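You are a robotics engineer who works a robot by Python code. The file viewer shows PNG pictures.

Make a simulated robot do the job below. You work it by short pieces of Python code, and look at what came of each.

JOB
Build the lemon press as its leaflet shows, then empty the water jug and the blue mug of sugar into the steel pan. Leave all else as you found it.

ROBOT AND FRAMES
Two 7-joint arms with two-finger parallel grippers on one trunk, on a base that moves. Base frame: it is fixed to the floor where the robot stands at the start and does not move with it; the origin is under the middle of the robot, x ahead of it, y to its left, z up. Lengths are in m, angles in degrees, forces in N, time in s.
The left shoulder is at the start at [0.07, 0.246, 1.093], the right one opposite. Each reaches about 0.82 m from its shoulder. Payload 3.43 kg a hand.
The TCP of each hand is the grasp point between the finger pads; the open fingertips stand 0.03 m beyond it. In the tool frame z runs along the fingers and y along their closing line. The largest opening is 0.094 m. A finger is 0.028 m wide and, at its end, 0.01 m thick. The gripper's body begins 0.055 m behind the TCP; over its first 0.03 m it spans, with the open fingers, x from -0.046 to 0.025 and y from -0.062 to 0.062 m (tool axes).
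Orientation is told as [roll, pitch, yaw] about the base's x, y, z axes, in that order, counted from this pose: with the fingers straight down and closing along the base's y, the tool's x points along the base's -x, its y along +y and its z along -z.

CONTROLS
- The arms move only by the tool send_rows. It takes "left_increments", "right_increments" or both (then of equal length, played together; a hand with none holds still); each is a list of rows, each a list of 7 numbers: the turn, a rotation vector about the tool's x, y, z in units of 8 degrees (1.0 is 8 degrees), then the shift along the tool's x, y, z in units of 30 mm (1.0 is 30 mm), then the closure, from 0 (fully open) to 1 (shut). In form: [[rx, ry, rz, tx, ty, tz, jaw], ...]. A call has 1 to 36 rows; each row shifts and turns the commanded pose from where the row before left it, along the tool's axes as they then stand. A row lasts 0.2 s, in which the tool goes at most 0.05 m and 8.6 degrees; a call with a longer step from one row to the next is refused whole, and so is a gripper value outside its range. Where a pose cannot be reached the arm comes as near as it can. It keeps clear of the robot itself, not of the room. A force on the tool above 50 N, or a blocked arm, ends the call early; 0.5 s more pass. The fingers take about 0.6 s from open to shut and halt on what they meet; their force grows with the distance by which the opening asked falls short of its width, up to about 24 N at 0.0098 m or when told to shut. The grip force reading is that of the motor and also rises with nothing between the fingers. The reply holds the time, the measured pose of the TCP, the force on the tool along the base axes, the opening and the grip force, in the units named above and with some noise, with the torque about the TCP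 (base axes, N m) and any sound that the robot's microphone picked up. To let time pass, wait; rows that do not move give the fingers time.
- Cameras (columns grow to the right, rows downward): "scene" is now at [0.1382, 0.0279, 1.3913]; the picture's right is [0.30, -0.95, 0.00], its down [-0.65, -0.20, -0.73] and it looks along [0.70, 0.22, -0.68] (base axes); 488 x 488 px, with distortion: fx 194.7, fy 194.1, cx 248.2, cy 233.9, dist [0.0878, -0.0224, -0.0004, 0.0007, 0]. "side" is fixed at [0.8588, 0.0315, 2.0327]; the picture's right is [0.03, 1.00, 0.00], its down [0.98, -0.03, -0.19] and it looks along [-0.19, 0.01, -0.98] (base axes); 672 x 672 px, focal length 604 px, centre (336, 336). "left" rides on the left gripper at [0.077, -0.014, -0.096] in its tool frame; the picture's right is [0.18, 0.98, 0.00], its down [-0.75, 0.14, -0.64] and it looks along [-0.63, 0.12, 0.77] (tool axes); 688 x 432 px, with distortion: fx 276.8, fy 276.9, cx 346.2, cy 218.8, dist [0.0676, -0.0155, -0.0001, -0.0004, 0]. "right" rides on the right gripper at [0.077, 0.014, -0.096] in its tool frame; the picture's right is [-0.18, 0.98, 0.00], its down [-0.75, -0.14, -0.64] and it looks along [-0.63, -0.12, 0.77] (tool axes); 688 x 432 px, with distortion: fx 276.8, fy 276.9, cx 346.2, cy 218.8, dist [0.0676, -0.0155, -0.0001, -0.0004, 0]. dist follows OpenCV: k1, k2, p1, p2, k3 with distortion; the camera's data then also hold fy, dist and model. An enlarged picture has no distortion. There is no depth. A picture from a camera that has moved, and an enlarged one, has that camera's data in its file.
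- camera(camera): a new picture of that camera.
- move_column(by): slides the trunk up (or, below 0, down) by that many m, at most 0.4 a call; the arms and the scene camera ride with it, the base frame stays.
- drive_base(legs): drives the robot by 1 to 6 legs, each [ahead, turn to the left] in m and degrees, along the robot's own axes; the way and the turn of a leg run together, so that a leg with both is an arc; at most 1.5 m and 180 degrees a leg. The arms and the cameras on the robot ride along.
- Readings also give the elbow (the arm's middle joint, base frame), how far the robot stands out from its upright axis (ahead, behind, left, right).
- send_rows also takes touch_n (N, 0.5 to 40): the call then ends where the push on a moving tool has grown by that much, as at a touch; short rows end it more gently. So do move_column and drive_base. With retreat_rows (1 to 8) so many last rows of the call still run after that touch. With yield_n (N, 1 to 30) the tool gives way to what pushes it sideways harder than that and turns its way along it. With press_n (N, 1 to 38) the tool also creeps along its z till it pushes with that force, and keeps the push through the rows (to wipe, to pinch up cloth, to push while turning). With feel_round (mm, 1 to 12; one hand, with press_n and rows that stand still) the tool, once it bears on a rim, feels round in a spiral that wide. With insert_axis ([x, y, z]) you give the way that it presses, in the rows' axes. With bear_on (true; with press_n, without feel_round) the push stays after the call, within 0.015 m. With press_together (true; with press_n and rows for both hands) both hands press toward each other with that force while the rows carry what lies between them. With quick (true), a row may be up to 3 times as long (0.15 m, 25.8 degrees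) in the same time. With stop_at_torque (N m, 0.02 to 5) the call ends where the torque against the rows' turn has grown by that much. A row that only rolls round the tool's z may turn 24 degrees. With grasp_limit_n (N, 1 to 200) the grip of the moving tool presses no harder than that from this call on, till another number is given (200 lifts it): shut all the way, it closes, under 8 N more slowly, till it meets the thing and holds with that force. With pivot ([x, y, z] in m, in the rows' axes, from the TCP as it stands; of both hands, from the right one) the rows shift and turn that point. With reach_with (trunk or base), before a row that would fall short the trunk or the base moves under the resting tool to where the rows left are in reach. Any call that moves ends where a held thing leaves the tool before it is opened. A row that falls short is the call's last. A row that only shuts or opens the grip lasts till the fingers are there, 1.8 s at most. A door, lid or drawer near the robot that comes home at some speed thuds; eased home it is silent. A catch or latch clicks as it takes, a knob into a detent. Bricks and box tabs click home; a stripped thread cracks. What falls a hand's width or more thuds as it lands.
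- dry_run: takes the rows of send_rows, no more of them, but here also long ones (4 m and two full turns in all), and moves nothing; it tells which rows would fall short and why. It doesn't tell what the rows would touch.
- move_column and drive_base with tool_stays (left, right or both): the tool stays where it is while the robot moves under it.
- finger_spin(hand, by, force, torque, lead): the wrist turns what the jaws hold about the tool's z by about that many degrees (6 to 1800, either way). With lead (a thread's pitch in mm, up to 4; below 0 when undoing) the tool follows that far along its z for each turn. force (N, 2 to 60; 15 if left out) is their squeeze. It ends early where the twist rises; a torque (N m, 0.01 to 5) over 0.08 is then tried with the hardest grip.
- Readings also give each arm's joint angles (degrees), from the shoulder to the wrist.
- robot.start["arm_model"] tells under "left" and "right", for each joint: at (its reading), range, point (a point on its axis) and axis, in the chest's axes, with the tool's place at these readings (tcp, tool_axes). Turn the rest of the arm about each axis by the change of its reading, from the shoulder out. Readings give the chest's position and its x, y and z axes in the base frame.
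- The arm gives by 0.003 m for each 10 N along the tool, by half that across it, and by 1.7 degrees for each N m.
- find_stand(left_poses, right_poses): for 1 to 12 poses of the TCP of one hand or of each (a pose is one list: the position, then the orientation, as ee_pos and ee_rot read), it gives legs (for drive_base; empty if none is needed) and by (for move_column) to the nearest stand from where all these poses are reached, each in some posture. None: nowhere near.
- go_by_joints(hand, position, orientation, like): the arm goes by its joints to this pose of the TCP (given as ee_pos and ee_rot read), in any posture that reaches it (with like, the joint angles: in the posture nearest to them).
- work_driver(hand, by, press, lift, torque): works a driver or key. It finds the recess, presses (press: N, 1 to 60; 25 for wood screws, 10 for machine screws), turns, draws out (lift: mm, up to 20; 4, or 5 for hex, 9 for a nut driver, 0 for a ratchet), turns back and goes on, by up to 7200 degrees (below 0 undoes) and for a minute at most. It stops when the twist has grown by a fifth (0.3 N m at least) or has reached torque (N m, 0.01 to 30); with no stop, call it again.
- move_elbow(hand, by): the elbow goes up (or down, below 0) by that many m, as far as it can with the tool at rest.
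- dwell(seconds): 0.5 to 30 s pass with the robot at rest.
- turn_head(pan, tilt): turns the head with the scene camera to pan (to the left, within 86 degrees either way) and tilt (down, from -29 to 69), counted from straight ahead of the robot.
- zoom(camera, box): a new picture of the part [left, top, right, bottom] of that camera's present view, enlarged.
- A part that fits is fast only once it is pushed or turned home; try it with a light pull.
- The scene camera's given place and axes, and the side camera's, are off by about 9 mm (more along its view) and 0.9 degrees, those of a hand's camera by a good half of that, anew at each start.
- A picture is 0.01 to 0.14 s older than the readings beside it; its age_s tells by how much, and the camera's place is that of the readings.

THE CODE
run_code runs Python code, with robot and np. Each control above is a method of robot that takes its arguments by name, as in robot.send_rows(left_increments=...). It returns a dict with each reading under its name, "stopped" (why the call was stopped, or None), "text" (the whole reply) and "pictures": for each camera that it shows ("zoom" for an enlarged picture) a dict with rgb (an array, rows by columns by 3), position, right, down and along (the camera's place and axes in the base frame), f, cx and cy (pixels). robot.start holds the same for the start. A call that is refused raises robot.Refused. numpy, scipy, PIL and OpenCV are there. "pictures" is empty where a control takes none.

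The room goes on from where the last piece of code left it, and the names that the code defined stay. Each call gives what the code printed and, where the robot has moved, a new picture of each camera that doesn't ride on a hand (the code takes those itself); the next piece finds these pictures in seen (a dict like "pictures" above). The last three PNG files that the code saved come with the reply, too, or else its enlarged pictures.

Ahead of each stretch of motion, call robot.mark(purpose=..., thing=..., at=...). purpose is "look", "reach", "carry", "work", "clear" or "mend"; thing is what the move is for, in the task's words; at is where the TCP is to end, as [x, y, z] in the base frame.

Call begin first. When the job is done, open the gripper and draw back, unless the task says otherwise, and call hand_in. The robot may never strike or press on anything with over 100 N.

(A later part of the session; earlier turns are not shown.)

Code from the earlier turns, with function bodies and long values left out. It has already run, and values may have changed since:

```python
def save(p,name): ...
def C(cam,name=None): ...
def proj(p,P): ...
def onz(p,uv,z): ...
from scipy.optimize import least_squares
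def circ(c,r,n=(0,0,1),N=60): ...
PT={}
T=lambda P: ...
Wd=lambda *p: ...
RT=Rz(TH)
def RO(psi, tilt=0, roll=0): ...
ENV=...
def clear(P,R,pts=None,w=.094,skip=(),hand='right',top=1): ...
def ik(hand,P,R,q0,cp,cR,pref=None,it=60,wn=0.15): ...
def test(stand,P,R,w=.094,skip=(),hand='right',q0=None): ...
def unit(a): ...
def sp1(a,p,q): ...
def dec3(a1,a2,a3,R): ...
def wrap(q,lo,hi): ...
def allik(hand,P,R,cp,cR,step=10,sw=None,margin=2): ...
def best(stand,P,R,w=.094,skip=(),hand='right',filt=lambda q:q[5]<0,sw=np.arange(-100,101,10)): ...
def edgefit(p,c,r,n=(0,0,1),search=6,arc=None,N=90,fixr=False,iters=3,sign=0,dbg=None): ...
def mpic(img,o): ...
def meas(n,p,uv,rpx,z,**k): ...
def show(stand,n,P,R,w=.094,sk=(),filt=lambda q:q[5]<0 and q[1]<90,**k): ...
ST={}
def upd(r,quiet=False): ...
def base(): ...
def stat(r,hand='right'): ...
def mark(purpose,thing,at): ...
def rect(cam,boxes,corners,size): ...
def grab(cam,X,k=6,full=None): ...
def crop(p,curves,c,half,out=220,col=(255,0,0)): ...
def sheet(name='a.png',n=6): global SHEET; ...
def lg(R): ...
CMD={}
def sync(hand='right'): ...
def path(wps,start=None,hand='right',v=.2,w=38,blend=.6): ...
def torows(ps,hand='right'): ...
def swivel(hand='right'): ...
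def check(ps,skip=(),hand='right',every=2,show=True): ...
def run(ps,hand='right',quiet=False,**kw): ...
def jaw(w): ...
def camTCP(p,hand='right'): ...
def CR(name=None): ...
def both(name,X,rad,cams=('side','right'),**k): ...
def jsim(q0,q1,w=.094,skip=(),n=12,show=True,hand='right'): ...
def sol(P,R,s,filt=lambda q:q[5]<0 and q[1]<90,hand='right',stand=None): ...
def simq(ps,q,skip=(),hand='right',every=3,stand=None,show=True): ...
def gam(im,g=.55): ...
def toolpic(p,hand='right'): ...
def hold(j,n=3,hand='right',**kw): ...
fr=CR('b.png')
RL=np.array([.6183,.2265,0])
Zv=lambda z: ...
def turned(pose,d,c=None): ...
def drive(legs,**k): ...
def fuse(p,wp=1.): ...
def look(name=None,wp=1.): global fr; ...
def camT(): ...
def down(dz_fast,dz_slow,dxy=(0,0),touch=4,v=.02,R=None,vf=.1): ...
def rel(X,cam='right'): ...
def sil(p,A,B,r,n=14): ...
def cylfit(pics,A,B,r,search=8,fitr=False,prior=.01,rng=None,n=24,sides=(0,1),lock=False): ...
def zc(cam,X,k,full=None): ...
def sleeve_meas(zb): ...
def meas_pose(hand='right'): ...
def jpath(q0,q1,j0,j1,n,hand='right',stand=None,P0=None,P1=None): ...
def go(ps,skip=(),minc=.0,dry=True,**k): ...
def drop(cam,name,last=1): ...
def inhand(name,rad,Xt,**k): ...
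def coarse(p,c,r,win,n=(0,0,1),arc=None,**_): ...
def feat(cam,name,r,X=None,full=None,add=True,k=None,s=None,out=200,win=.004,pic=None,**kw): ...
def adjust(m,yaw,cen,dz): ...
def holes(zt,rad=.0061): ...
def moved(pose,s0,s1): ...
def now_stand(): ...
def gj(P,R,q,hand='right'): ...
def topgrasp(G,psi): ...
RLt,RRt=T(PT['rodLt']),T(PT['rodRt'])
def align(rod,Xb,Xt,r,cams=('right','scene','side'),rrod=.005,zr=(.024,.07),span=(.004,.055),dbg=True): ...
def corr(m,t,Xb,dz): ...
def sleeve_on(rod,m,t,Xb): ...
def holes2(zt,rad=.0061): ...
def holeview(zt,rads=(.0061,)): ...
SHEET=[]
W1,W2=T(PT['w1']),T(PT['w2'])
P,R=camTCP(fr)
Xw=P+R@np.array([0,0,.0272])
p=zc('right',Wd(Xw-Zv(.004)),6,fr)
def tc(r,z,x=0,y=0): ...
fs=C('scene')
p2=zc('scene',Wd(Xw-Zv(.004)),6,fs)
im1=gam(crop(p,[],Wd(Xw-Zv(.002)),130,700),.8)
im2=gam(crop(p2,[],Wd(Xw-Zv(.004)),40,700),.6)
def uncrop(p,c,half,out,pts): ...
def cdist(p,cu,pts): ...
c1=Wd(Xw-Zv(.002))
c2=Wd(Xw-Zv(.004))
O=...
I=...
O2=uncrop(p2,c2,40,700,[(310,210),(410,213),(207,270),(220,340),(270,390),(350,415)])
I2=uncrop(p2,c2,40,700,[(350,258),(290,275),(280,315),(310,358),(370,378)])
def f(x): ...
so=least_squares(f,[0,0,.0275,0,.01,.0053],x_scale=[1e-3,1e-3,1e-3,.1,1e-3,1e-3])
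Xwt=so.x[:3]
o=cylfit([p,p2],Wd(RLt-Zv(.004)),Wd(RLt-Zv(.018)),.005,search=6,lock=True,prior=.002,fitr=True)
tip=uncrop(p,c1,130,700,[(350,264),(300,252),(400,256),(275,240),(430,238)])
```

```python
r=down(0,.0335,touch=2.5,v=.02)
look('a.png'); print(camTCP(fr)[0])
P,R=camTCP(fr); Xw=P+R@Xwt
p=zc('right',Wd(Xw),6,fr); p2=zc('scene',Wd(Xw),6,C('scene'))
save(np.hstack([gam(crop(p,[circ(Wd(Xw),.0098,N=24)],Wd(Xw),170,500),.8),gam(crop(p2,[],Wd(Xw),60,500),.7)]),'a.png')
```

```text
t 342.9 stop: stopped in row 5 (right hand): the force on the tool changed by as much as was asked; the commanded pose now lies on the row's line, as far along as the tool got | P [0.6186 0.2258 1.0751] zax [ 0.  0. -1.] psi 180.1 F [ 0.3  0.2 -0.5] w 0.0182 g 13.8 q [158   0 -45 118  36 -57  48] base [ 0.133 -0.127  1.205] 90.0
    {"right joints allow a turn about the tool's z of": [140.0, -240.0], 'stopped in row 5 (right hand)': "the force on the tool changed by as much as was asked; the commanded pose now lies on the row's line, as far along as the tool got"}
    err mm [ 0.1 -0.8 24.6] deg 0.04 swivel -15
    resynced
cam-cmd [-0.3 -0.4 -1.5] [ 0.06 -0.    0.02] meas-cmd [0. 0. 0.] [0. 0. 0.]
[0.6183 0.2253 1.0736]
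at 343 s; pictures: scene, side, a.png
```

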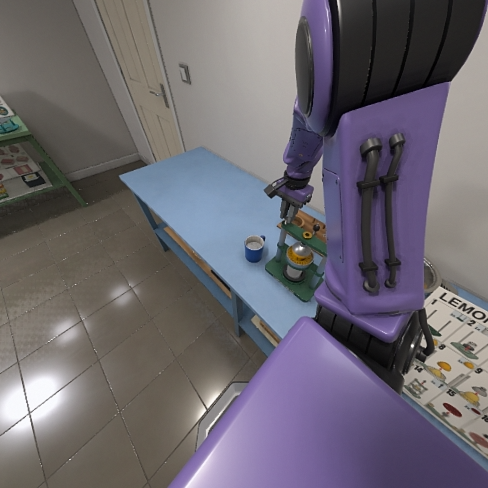

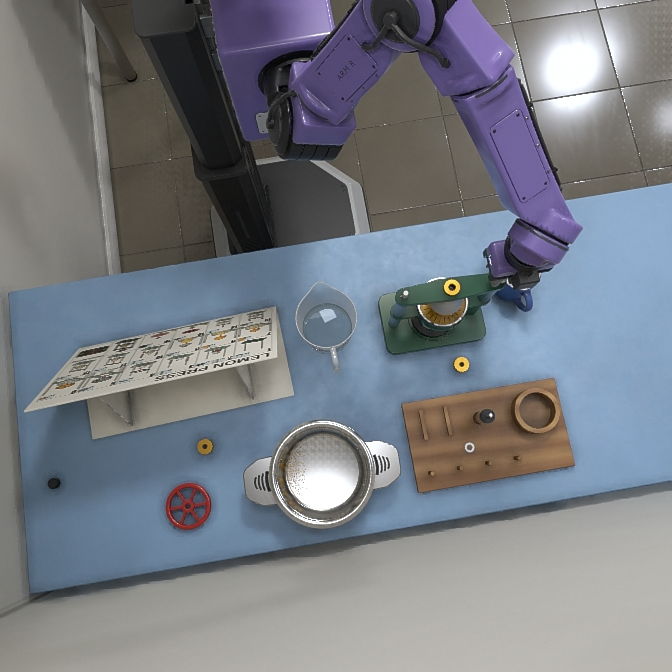

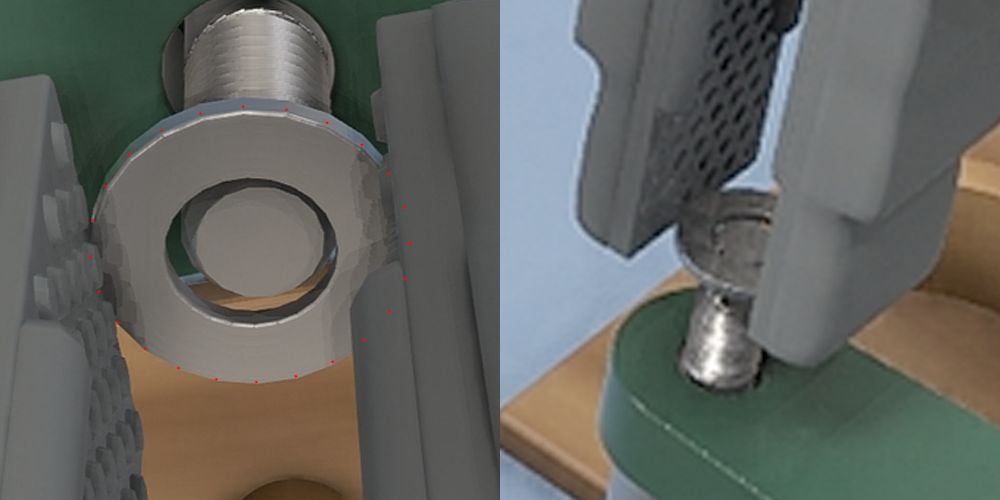

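```python
Pc=CMD['right'][0]
r=run(path([(Pc+np.array([-.0004,.0007,0]),RO(180),None,.005),((Pc[0]-.0004,Pc[1]+.0007,1.050),None,None)],v=.015,blend=0),touch_n=3.5)
def peek(Xt=None,half=170,h2=60,name='a.png',curves=()):
    look(); P,R=camTCP(fr); print('camTCP',P); Xw=P+R@np.array(Xt if Xt is not None else (0,0,.027))
    p=zc('right',Wd(Xw),6*170/max(half,170),fr); p2=zc('scene',Wd(Xw),6,C('scene'))
    save(np.hstack([gam(crop(p,list(curves),Wd(Xw),170,500),.8),gam(crop(p2,list(curves),Wd(Xw),h2,500),.7)]),name); return p,p2
_=peek(Xwt)
```

```text
t 345.7 stop: stopped in row 10 (right hand): the force on the tool changed by as much as was asked; the commanded pose now lies on the row's line, as far along as the tool got | P [0.6172 0.2278 1.0542] zax [ 0.    -0.002 -1.   ] psi 180.1 F [ 0.5 -0.4  2. ] w 0.0182 g 14.3 q [156   2 -44 118  35 -53  47] base [ 0.134 -0.127  1.205] 90.0
    {"right joints allow a turn about the tool's z of": [140.0, -240.0], 'stopped in row 10 (right hand)': "the force on the tool changed by as much as was asked; the commanded pose now lies on the row's line, as far along as the tool got"}
    err mm [-0.9  1.4  4.2] deg 0.18 swivel -15
    resynced
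cam-cmd [ 1.2 -1.5  0.8] [0.08 0.01 0.02] meas-cmd [0. 0. 0.] [0. 0. 0.]
camTCP [0.6184 0.2263 1.055 ]
at 346 s; pictures: scene, side, a.png
```

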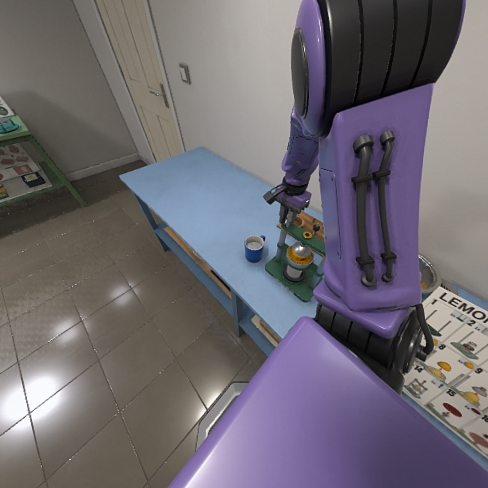

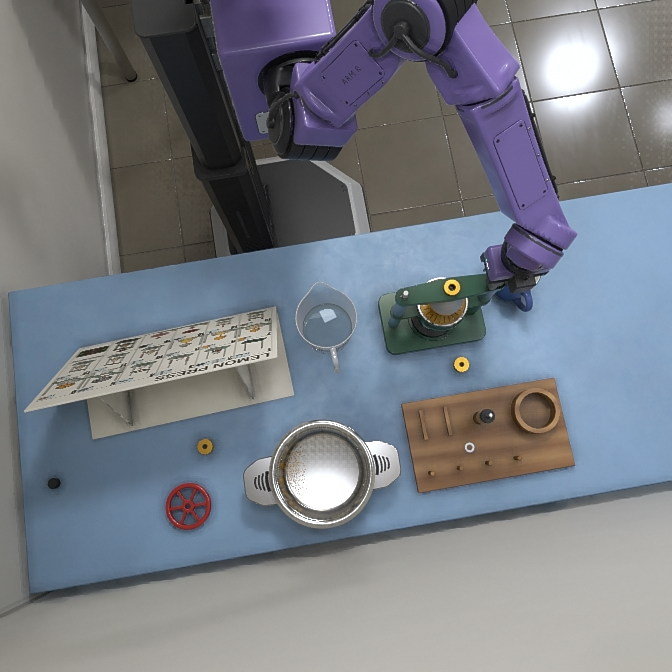

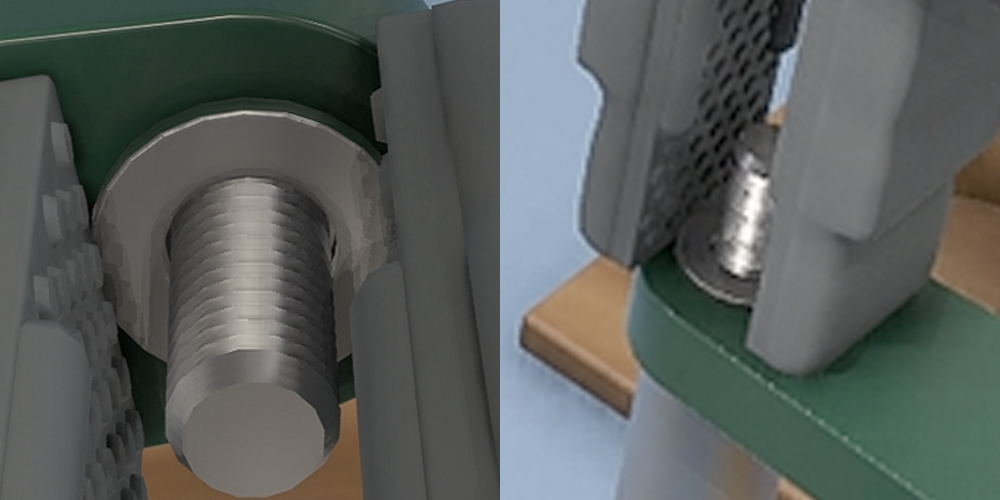

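```python
P,R=camTCP(fr); Xw=P+R@Xwt; print(Xw)
p=zc('right',Wd(Xw),3.5,fr); p2=zc('scene',Wd(Xw),6,C('scene'))
cu=[circ(Wd([RLt[0],RLt[1],1.0217]),.016,N=36),circ(Wd([RLt[0],RLt[1],1.027]),.0098,N=24),circ(Wd(RLt),.0038,N=12)]
save(np.hstack([gam(crop(p,cu,Wd(Xw),170,700),.6),gam(crop(p2,cu,Wd(Xw),50,700),.6)]),'a.png')
```

```text
[0.6168 0.2264 1.0276]
at 346 s; pictures: a.png
```

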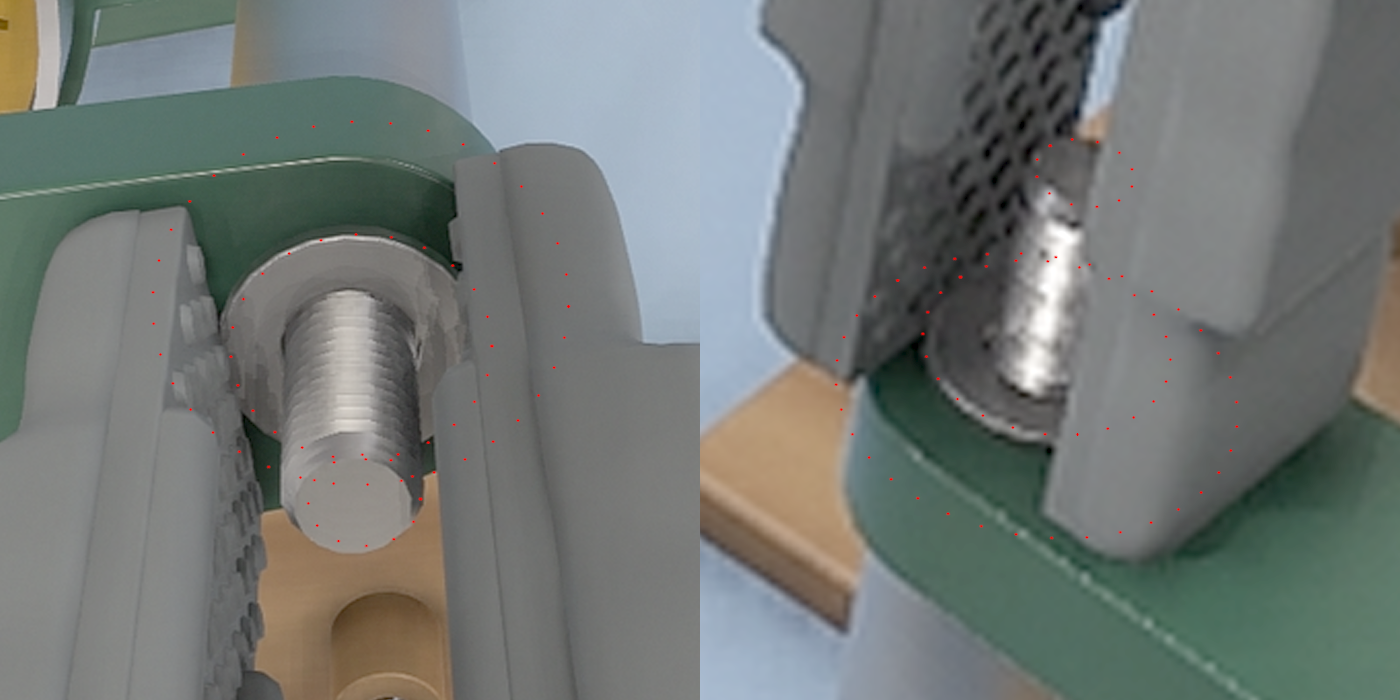

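```python
A=uncrop(p,Wd(Xw),170,700,[(0,196),(150,178),(300,160)]); B=uncrop(p2,Wd(Xw),50,700,[(300,518),(385,578),(525,675)])
F_=uncrop(p,Wd(Xw),170,700,[(265,510),(435,476)])
for z in (1.020,1.0217,1.023,1.025,1.027):
    a=np.array([T(onz(p,t,z)) for t in A]); b=np.array([T(onz(p2,t,z)) for t in B]); f_=np.array([T(onz(p,t,z)) for t in F_])
    print(z,'u at v=.215: hand %.4f scene %.4f far %.4f'%tuple(np.polyval(np.polyfit(x[:,1],x[:,0],1),.215) for x in(a,b,f_)), a[:,1].round(3),b[:,1].round(3))
print([k for k in PT])
```

```text
1.02 u at v=.215: hand 0.6042 scene 0.6056 far 0.6357 [0.202 0.214 0.225] [0.221 0.213 0.198]
1.0217 u at v=.215: hand 0.6034 scene 0.6042 far 0.6345 [0.203 0.214 0.225] [0.22  0.212 0.198]
1.023 u at v=.215: hand 0.6027 scene 0.6031 far 0.6336 [0.203 0.214 0.225] [0.22  0.211 0.197]
1.025 u at v=.215: hand 0.6018 scene 0.6014 far 0.6322 [0.204 0.215 0.225] [0.219 0.21  0.196]
1.027 u at v=.215: hand 0.6008 scene 0.5997 far 0.6308 [0.204 0.215 0.226] [0.218 0.209 0.195]
['f1', 'f2', 'f3', 'f4', 'f5', 'f6', 'barA', 'barB', 'boss', 'cap', 'leafBR', 'leafTL', 'leafTR', 'lemon', 'nut1', 'rackFL', 'rackFR', 'rackNL', 'rackNR', 'reamer', 'rodLb', 'rodLt', 'rodRb', 'rodRt', 's1', 's2', 's3', 's4', 'sp', 'spout', 'strainer', 'tableNR', 'w1', 'nut2', 'hub', 'ringI', 'hA', 'hB', 'Tso+', 'Tso-', 'Tsi+', 'Tsi-', 'Tff+', 'Tff-', 'Tfb+', 'Tfb-', 'Tbc+', 'Tbc-', 'coaster', 'capnut', 'seat', 'glass', 'funnel', 'rtop', 'ltop', 'w2']
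at 346 s; pictures: none, as the robot has not moved
```

```python
X=Wd([RRt[0],RRt[1],1.027])
pa=zc('right',X,6,fr); pb=zc('scene',X,6,C('scene')); pc=zc('side',X,6,C('side'))
save(np.hstack([gam(crop(pa,[],X,110,500),.6),gam(crop(pb,[],X,45,500),.6),gam(crop(pc,[],X,70,500),.6)]),'a.png')
```

```text
at 346 s; pictures: a.png
```

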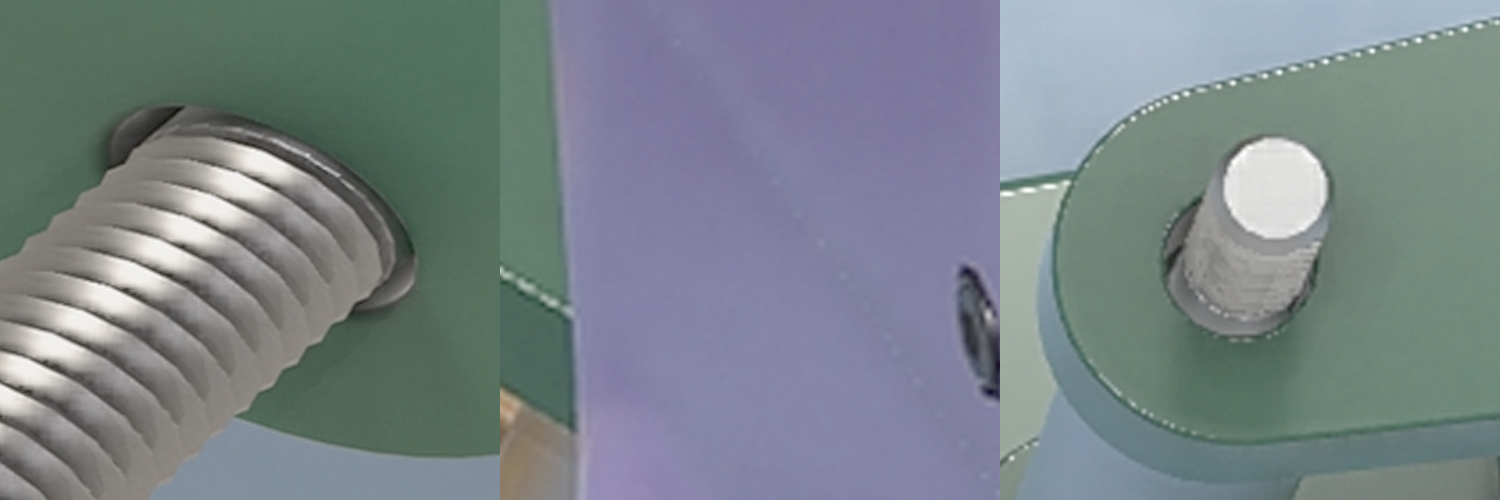

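```python
BARZ=1.0245
Pc=np.array([0.6184,0.2266,1.0545]); CMD['right'][0]=Pc; CMD['right'][1]=RO(180)
mark('clear','first washer',Pc+Zv(.04))
hold(jaw(.030),2,quiet=True)
mark('reach','second washer',(W1[0],W1[1],0.819))
ps=path([(Pc+Zv(.045),None,None,.12),((0.76,0.20,1.10),None,None),((0.8925,0.1675,0.96),None,None),((0.8925,0.1675,0.850),None,None,.15)],v=.22)
r=go(ps,skip=('spindle','pegs','board','table','rodL','bar','rack'))
look('a.png'); print(camTCP(fr)[0]); SHEET.clear()
feat('right','w1',.0098,X=Wd([0.8922,0.1673,0.7914]),full=fr,add=False,win=.003)
feat('right','w1i',.0054,X=Wd([0.8922,0.1673,0.7914]),full=fr,add=False,win=.003)
feat('side','wL',.0098,X=Wd([RLt[0],RLt[1],1.0265]),full=C('side'),add=False,win=.002)
sheet('b.png')
```

```text
worst (0.023, 'slL', 'hand', 0) rows 17 maxerr 0.000 maxdq 7
t 350.4 stop: None | P [0.8912 0.1666 0.8499] zax [ 0.002 -0.002 -1.   ] psi 180.1 F [ 0.5 -0.7  0.8] w 0.0299 g 0.0 q [116  60 -30  54  26 -57  34] base [ 0.134 -0.127  1.205] 90.0
    {"right joints allow a turn about the tool's z of": [150.0, -230.0]}
    err mm [-1.3 -0.9 -0.1] deg 0.21 swivel -8
cam-cmd [ 0.3 -0.3 -0.9] [-0.05 -0.01  0.29] meas-cmd [-1.3 -0.9 -0.1] [-0.1  -0.1   0.15]
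[0.8928 0.1672 0.8491]
right w1 [0.8927 0.168  0.7914] d [0.5 0.7] D 19.7 e 0.24
right w1i [0.8927 0.168  0.7914] d [0.5 0.7] D 10.6 e 0.24
side wL [0.6177 0.227  1.0265] d [ 0.2 -0.2] D 19.7 e 0.22
at 350 s; pictures: scene, side, a.png, b.png
```

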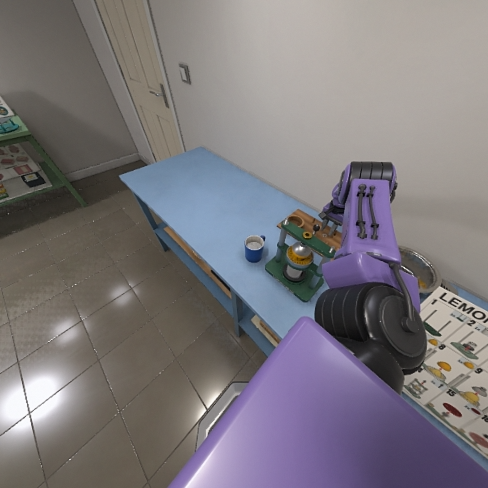

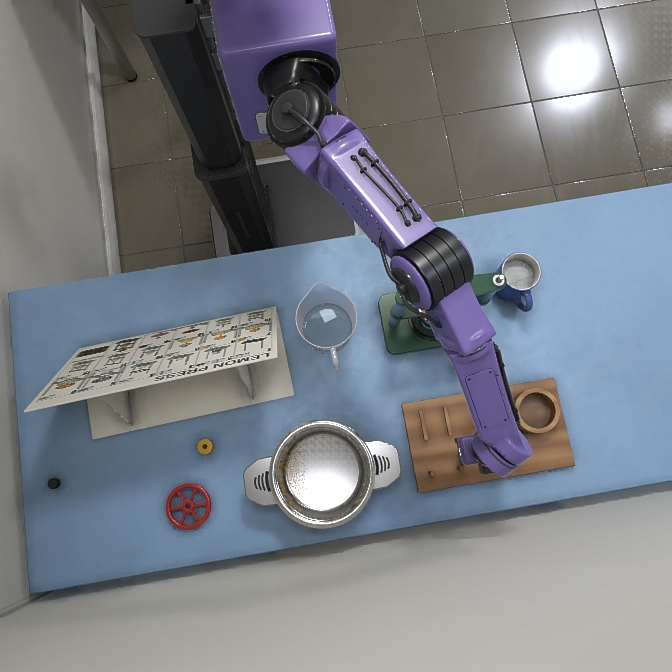

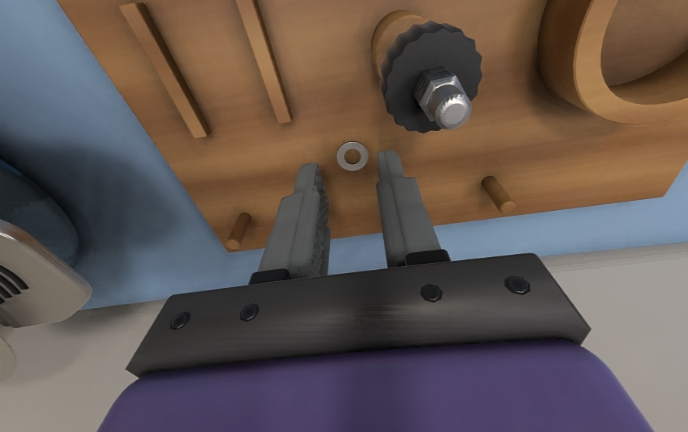

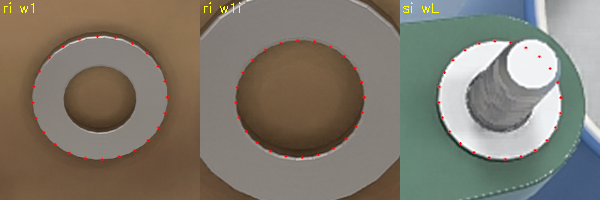

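```python
run(path([((0.8924,0.1678,0.826),RO(180),None)],v=.06,blend=.3),quiet=True)
r=run(path([((0.8924,0.1678,0.815),None,None)],v=.012,blend=0),touch_n=3)
look(); Pq=camTCP(fr)[0]; print(Pq)
CMD['right']=[np.array([0.8924,0.1678,0.8189]),RO(180),CMD['right'][2]]
r=hold(1,1,grasp_limit_n=15)
look('a.png'); print(camTCP(fr)[0])
P0=CMD['right'][0]
for psi in (180,150,120):
    ps=path([(P0+Zv(.03),None,None,.08),(P0+Zv(.13),None,None),((0.78,0.12,1.10),RO((psi+180)/2),None),((RRt[0]+.01,RRt[1],1.10),RO(psi),None),((RRt[0],RRt[1],1.084),None,None,.06),((RRt[0],RRt[1],1.054),None,None,.06)],v=.2)
    print(psi); simq(ps,ST['right_joint angles'],skip=('spindle','pegs','board','table','rodR','bar','rack'),every=4)
print(robot.start['arm_model']['right'])
```

```text
t 353.3 stop: stopped in row 5 (right hand): the force on the tool changed by as much as was asked; the commanded pose now lies on the row's line, as far along as the tool got | P [0.8913 0.1676 0.8208] zax [-0.002  0.    -1.   ] psi 179.7 F [0.7 0.2 0.3] w 0.0299 g 0.2 q [104  62 -21  48  26 -57  35] base [ 0.134 -0.127  1.205] 90.0
    {"right joints allow a turn about the tool's z of": [150.0, -230.0], 'stopped in row 5 (right hand)': "the force on the tool changed by as much as was asked; the commanded pose now lies on the row's line, as far along as the tool got"}
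    err mm [-1.1 -0.2  5.8] deg 0.36 swivel -9
    resynced
cam-cmd [ 2.   0.2 -0.3] [-0.07 -0.08  0.1 ] meas-cmd [0. 0. 0.] [0. 0. 0.]
[0.8933 0.1678 0.8205]
t 354.0 stop: None | P [0.8912 0.1679 0.8208] zax [-0.002  0.    -1.   ] psi 179.7 F [2.  0.4 1.4] w 0.0181 g 13.4 q [104  62 -21  48  26 -57  35] base [ 0.134 -0.127  1.205] 90.0
    {'left_mean force': [-0.12, -0.41, -0.27], 'right_mean force': [0.3, -0.3, 0.7], "right joints allow a turn about the tool's z of": [150.0, -230.0]}
    err mm [-1.2  0.1  1.9] deg 0.36 swivel -9
cam-cmd [0.9 0.2 1.5] [-0.08 -0.01 -0.28] meas-cmd [-1.2  0.1  1.9] [ 0.    0.1  -0.35]
[0.8933 0.168  0.8204]
180
   3 [0.892 0.168 0.875] [123  58 -36  57  25 -58  35] e0.000 sw-7 (0.095, 'stand', 'hand')
   7 [0.848 0.149 1.009] [151  39 -59  82  27 -61  34] e0.000 sw-8 (0.147, 'rodL', 'hand')
   11 [0.745 0.107 1.098] [166  14 -67 110  27 -61  33] e0.000 sw-8 (0.126, 'slR', 'hand')
   15 [0.627 0.065 1.092] [169  -8 -68 137  33 -55  25] e0.000 sw-14 (0.054, 'slR', 'hand')
   19 [0.617 0.063 1.056] [168  -4 -66 141  32 -46  21] e0.000 sw-13 (0.019, 'slR', 'hand')
   20 [0.617 0.063 1.054] [168  -3 -66 141  32 -45  21] e0.000 sw-13 (0.017, 'slR', 'hand')
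worst (0.017, 'slR', 'hand', 20) rows 21 maxerr 0.000 maxdq 9
150
   3 [0.892 0.168 0.875] [123  58 -36  57  25 -58  35] e0.000 sw-7 (0.095, 'stand', 'hand')
   7 [0.848 0.149 1.009] [150  38 -60  82  29 -61  39] e0.000 sw-9 (0.146, 'rodL', 'hand')
   11 [0.745 0.107 1.098] [162  12 -68 110  32 -62  47] e0.000 sw-13 (0.126, 'slR', 'hand')
   15 [0.627 0.065 1.092] [167  -8 -69 137  35 -56  52] e0.000 sw-16 (0.054, 'slR', 'hand')
   19 [0.617 0.063 1.056] [166  -5 -66 141  36 -47  48] e0.000 sw-15 (0.019, 'slR', 'hand')
   20 [0.617 0.063 1.054] [166  -4 -66 141  36 -46  48] e0.000 sw-15 (0.017, 'slR', 'hand')
worst (0.017, 'slR', 'hand', 20) rows 21 maxerr 0.000 maxdq 9
120
   3 [0.892 0.168 0.875] [123  58 -36  57  25 -58  35] e0.000 sw-7 (0.095, 'stand', 'hand')
   7 [0.848 0.149 1.009] [149  38 -60  82  30 -61  44] e0.000 sw-11 (0.146, 'rodL', 'hand')
   11 [0.745 0.107 1.098] [159  11 -70 110  37 -63  63] e0.000 sw-17 (0.127, 'slR', 'hand')
   15 [0.627 0.065 1.092] [161 -11 -71 137  44 -59  76] e0.000 sw-22 (0.054, 'slR', 'hand')
   19 [0.617 0.063 1.056] [160  -7 -68 141  45 -50  72] e0.000 sw-21 (0.019, 'slR', 'hand')
   20 [0.617 0.063 1.054] [160  -7 -68 141  45 -49  71] e0.000 sw-21 (0.017, 'slR', 'hand')
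worst (0.017, 'slR', 'hand', 20) rows 21 maxerr 0.000 maxdq 9
{'at': [169.6, 14.03, 38.27, 124.72, -2.37, -67.33, 66.97], 'range': [[-66.0, 170.0], [-23.0, 147.0], [-147.0, 147.0], [2.0, 144.0], [-164.0, 164.0], [-164.0, 164.0], [-172.0, 172.0]], 'point': [[0.0699, -0.1772, 0.0001], [0.0699, -0.2464, 0.0], [0.0851, -0.2675, 0.0829], [0.1443, -0.2988, 0.2765], [0.2217, -0.2269, 0.2422], [0.3485, -0.0832, 0.1197], [0.3485, -0.0832, 0.0647]], 'axis': [[0.0, -1.0, -0.0001], [0.9836, 0.0, -0.1804], [0.1751, -0.2425, 0.9542], [-0.5748, 0.7617, 0.299], [0.5573, 0.632, -0.5386], [0.7975, -0.3378, -0.4999], [0.0005, 0.0004, -1.0]], 'slides': [False, False, False, False, False, False, False], 'tcp': [0.3486, -0.0831, -0.0703], 'tool_axes': [[-1.0, -0.001, -0.0005], [-0.001, 1.0, 0.0004], [0.0005, 0.0004, -1.0]]}
at 354 s; pictures: scene, side, a.png
```

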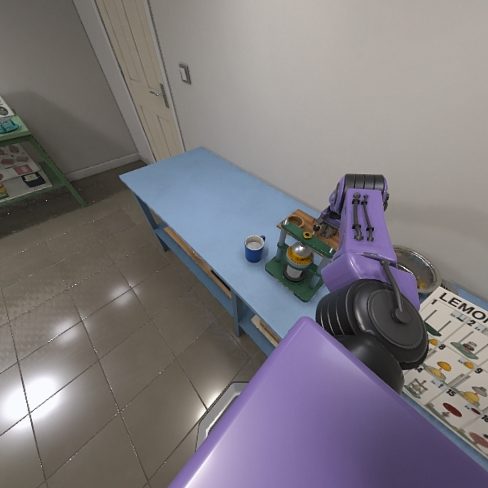

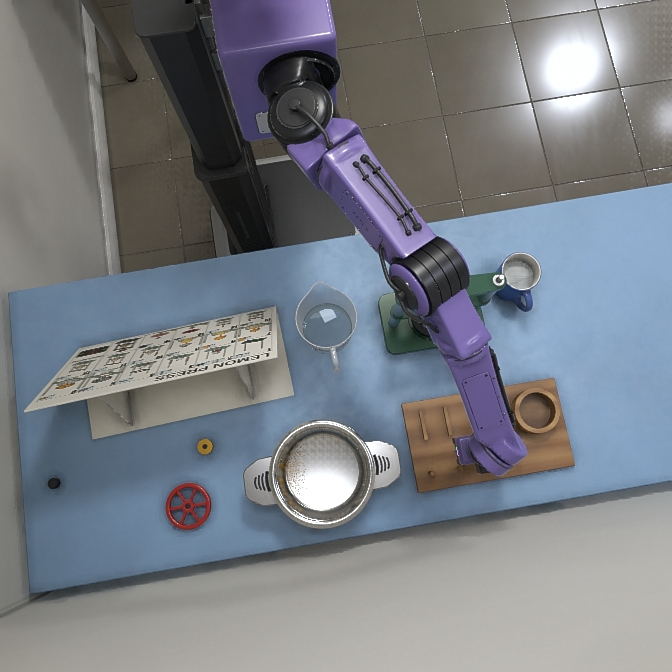

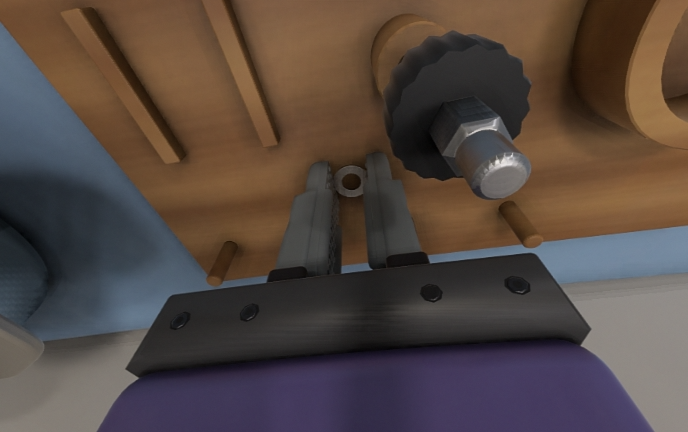

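```python
psi=140
mark('carry','second washer',(RRt[0],RRt[1],1.054))
ps=path([(P0+Zv(.03),None,None,.08),(P0+Zv(.13),None,None),((0.78,0.12,1.10),RO((psi+180)/2),None),((RRt[0]+.01,RRt[1],1.10),RO(psi),None),((RRt[0]+.0005,RRt[1],1.080),None,None,.06)],v=.2)
r=go(ps,skip=('spindle','pegs','board','table','rodR','bar','rack'))
p,p2=peek((0,0,.0275))
SHEET.clear()
Xi,ri=inhand('wi',.0053,(0,0,.0276),win=.003); print(Xi,ri)
P,R=camTCP(fr); print('washer',P+R@Xi)
o=cylfit([p],Wd(RRt-Zv(.006)),Wd(RRt-Zv(.018)),.005,search=9,lock=True,prior=.002,fitr=True); print(T(o[0]),o[2:])
sheet('b.png')
```

```text
worst (0.043, 'slR', 'hand', 18) rows 19 maxerr 0.000 maxdq 8
t 358.2 stop: None | P [0.6172 0.063  1.0796] zax [-0.     0.002 -1.   ] psi 139.8 F [-1.1 -0.7 -0.6] w 0.0178 g 13.7 q [156 -12 -72 140  51 -59  51] base [ 0.134 -0.127  1.205] 90.0
    {"right joints allow a turn about the tool's z of": [130.0, -230.0]}
    err mm [-0.8 -0.3 -0.4] deg 0.21 swivel -27
cam-cmd [ 0.7 -2.2 -0.5] [ 0.25  0.05 -0.19] meas-cmd [-0.8 -0.3 -0.4] [ 0.14  0.01 -0.15]
camTCP [0.6187 0.0611 1.0795]
right wi [0.6183 0.0617 1.0519] d [-0.4  0.5] D 10.6 e 0.26
[0.0006 0.0001 0.0276] 0.005299401206585236
washer [0.6183 0.0617 1.0519]
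[0.6173 0.0631 1.0403] (np.float64(0.00502481457225904), 0.3124591990316051, 32)
at 358 s; pictures: scene, side, a.png, b.png
```

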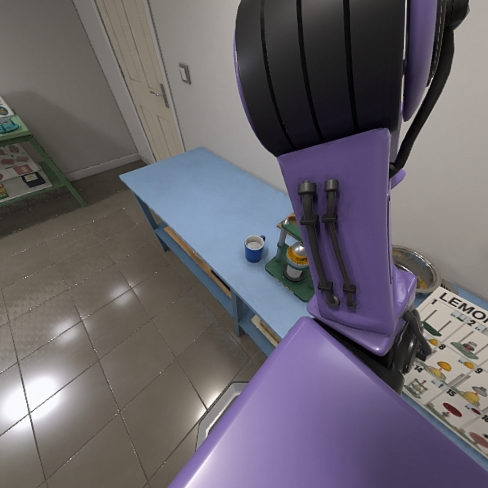

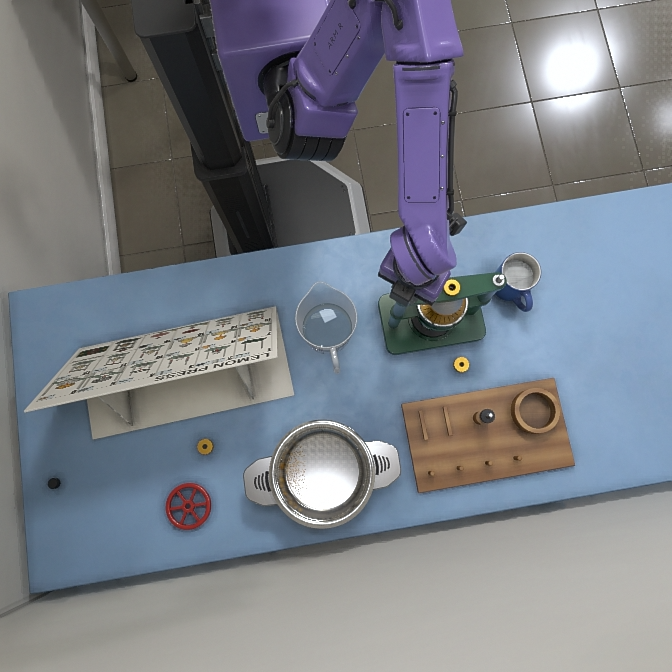

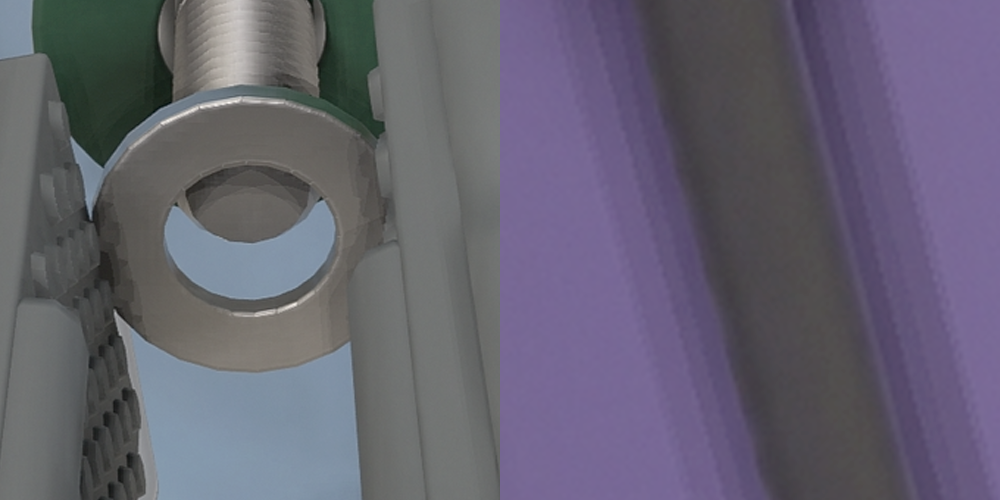

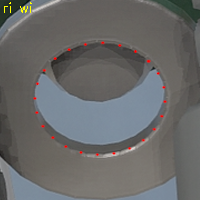

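```python
Xc=Wd(P+R@np.array((0,0,.0275)))
tip=np.array([T(onz(p,t,1.0462)) for t in uncrop(p,Xc,170,500,[(250,243),(222,238),(278,237),(200,223),(298,222),(188,203),(311,198)])])
so=least_squares(lambda x:np.linalg.norm(tip[:,:2]-x[:2],axis=1)-.00385,RRt[:2],x_scale=1e-3); print(so.x,so.fun*1000)
d=so.x-(P+R@Xi)[:2]; print('rod-washer',d*1000,'tool',R.T@np.r_[d,0]*1000)
```

```text
[0.6183 0.0617] [-0.0477 -0.0215 -0.0005  0.0316  0.0165  0.1185  0.1205]
rod-washer [-0.0499  0.0765] tool [0.0874 0.0262 0.0004]
at 358 s; pictures: none, as the robot has not moved
```

```python
r=down(0,.030,touch=3.5,v=.018)
p,p2=peek(Xi)
```

```text
t 359.5 stop: stopped in row 4 (right hand): the force on the tool changed by as much as was asked; the commanded pose now lies on the row's line, as far along as the tool got | P [0.6175 0.0626 1.0737] zax [-0.     0.002 -1.   ] psi 139.8 F [-0.2  0.3  0.8] w 0.0178 g 13.6 q [156 -12 -72 140  51 -58  50] base [ 0.133 -0.127  1.205] 90.0
    {"right joints allow a turn about the tool's z of": [130.0, -230.0], 'stopped in row 4 (right hand)': "the force on the tool changed by as much as was asked; the commanded pose now lies on the row's line, as far along as the tool got"}
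    err mm [-0.4  0.2 24. ] deg 0.04 swivel -27
    resynced
cam-cmd [-0.2 -1.  -0.6] [0.06 0.05 0.  ] meas-cmd [0. 0. 0.] [0. 0. 0.]
camTCP [0.6173 0.0616 1.0731]
at 359 s; pictures: scene, side, a.png
```

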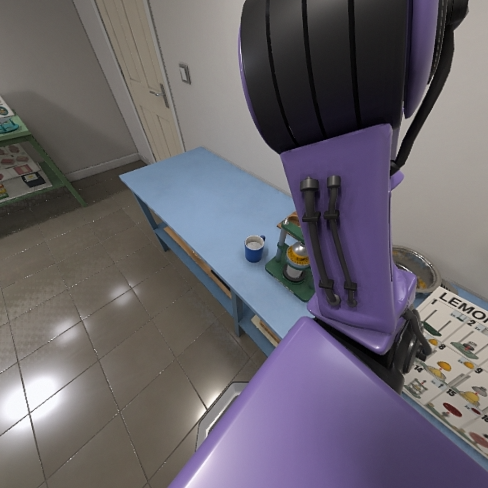

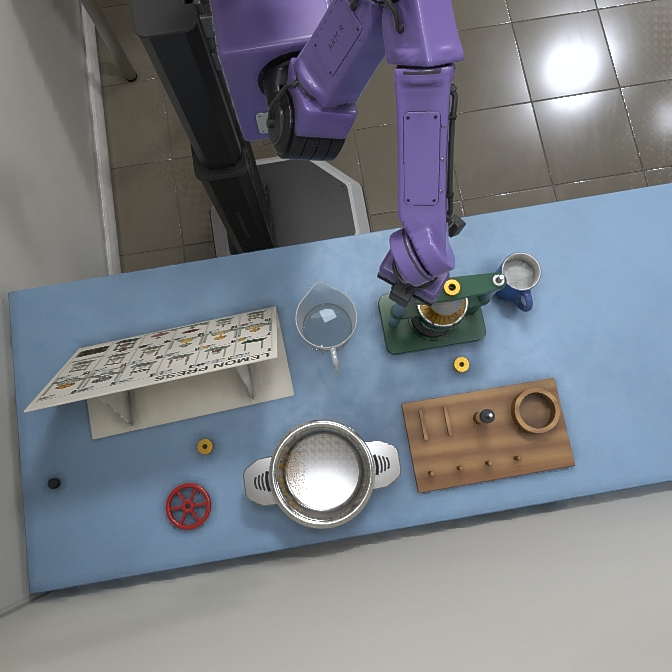

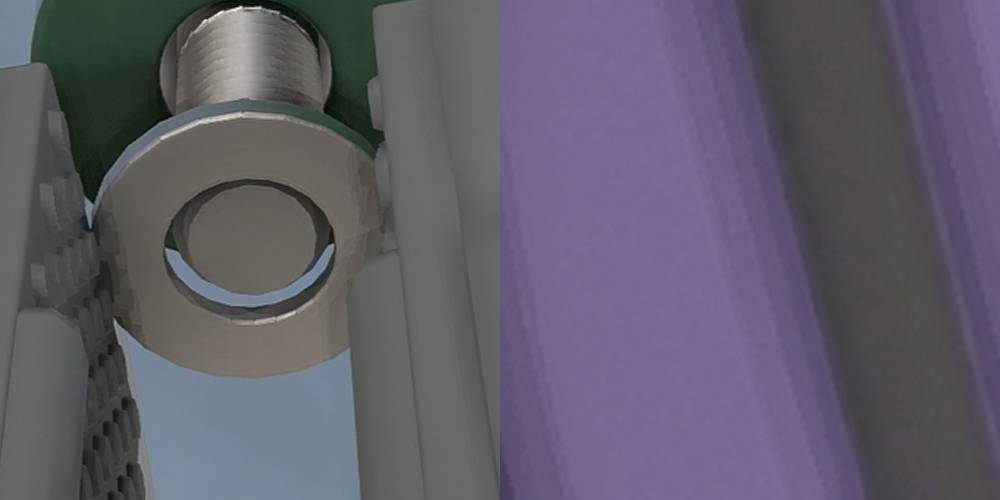

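```python
Pc,Rc,_=CMD['right']; d=Rc@np.array([.0006,0,0])
r=run(path([(Pc+d,None,None,.005),((Pc[0]+d[0],Pc[1]+d[1],1.050),None,None)],v=.015,blend=0),touch_n=4)
p,p2=peek(Xi)
```

```text
t 362.1 stop: stopped in row 9 (right hand): the force on the tool changed by as much as was asked; the commanded pose now lies on the row's line, as far along as the tool got | P [0.6177 0.0629 1.0552] zax [-0.     0.002 -1.   ] psi 139.8 F [-0.3  0.3  0.3] w 0.0178 g 13.4 q [155  -8 -70 140  52 -53  47] base [ 0.134 -0.127  1.205] 90.0
    {"right joints allow a turn about the tool's z of": [130.0, -230.0], 'stopped in row 9 (right hand)': "the force on the tool changed by as much as was asked; the commanded pose now lies on the row's line, as far along as the tool got"}
    err mm [0.7 0.2 5.2] deg 0.03 swivel -26
    resynced
cam-cmd [ 1.1 -1.4 -0.8] [-0.01 -0.03 -0.07] meas-cmd [0. 0. 0.] [0. 0. 0.]
camTCP [0.6188 0.0615 1.0544]
at 362 s; pictures: scene, side, a.png
```

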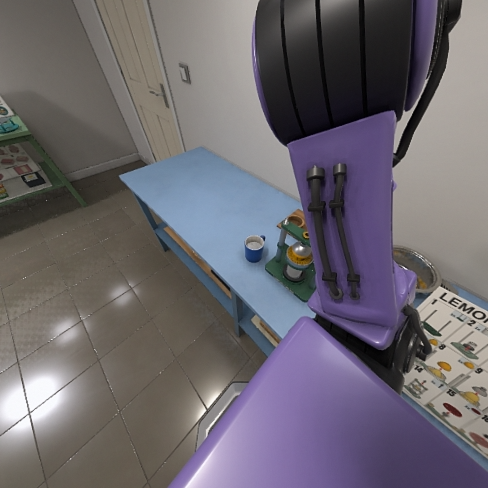

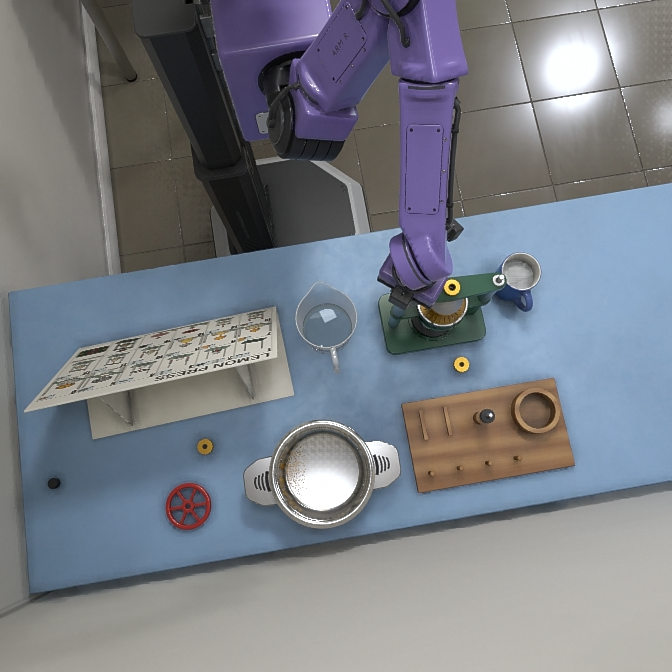

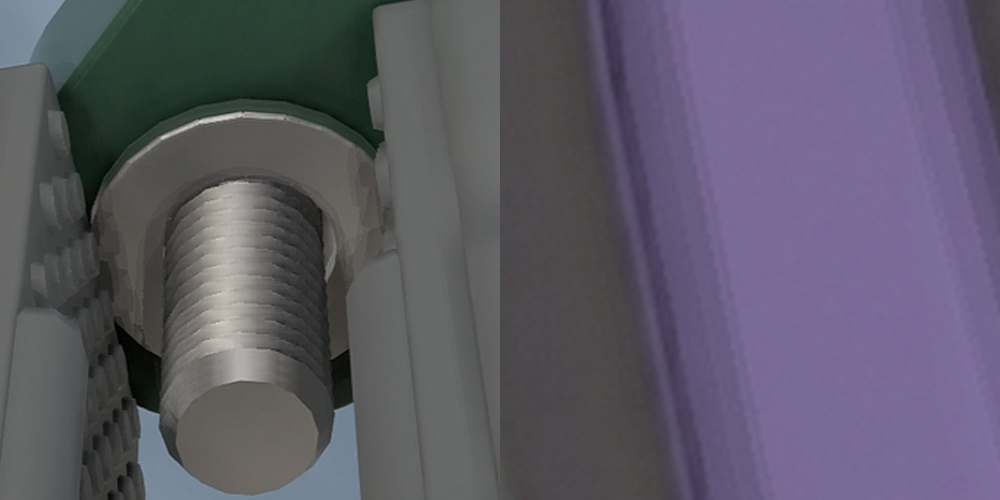

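```python
for k,v in ENV.items(): print(k,v)
SHEET.clear()
fs=C('side'); feat('side','nut1',.015,full=fs,add=False); feat('side','nut2',.015,full=fs,add=False); print(T(PT['nut1']),T(PT['nut2']))
sheet('a.png')
```

```text
leaf <function <lambda> at 0x7f28d5a06f20>
strut <function <lambda> at 0x7f28d5a06e80>
wallR <function <lambda> at 0x7f28d51c8c20>
wallB <function <lambda> at 0x7f28d5a06d40>
table <function <lambda> at 0x7f28d519d8a0>
rodR <function <lambda> at 0x7f28d5a06c00>
rodL <function <lambda> at 0x7f28d5a06b60>
jug <function <lambda> at 0x7f28d518ba60>
pan <function <lambda> at 0x7f28d5a07240>
mug <function <lambda> at 0x7f28d5a071a0>
funnel <function <lambda> at 0x7f28d518afc0>
spindle <function <lambda> at 0x7f28d519e3e0>
glass <function <lambda> at 0x7f28d518b880>
reamer <function <lambda> at 0x7f28d518a0c0>
cap <function <lambda> at 0x7f28d4fde020>
base <function <lambda> at 0x7f28d5a07420>
rack <function <lambda> at 0x7f28d518b9c0>
nut1 <function <lambda> at 0x7f28d518bce0>
slR <function <lambda> at 0x7f28d521b1a0>
slL <function <lambda> at 0x7f28d519fc40>
ring <function <lambda> at 0x7f28d5218ea0>
stand <function <lambda> at 0x7f28d52180e0>
lemon <function <lambda> at 0x7f28d521ab60>
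bar <function <lambda> at 0x7f28d5183ec0>
pegs <function <lambda> at 0x7f28d519df80>
side nut1 [0.7254 0.1862 0.7956] d [0.1 0.1] D 30.0 e 0.50
side nut2 [ 0.8017 -0.356   0.7948] d [-0.1  0.1] D 30.2 e 0.54
[0.7253 0.1861 0.7956] [ 0.8017 -0.356   0.7948]
at 362 s; pictures: a.png
```

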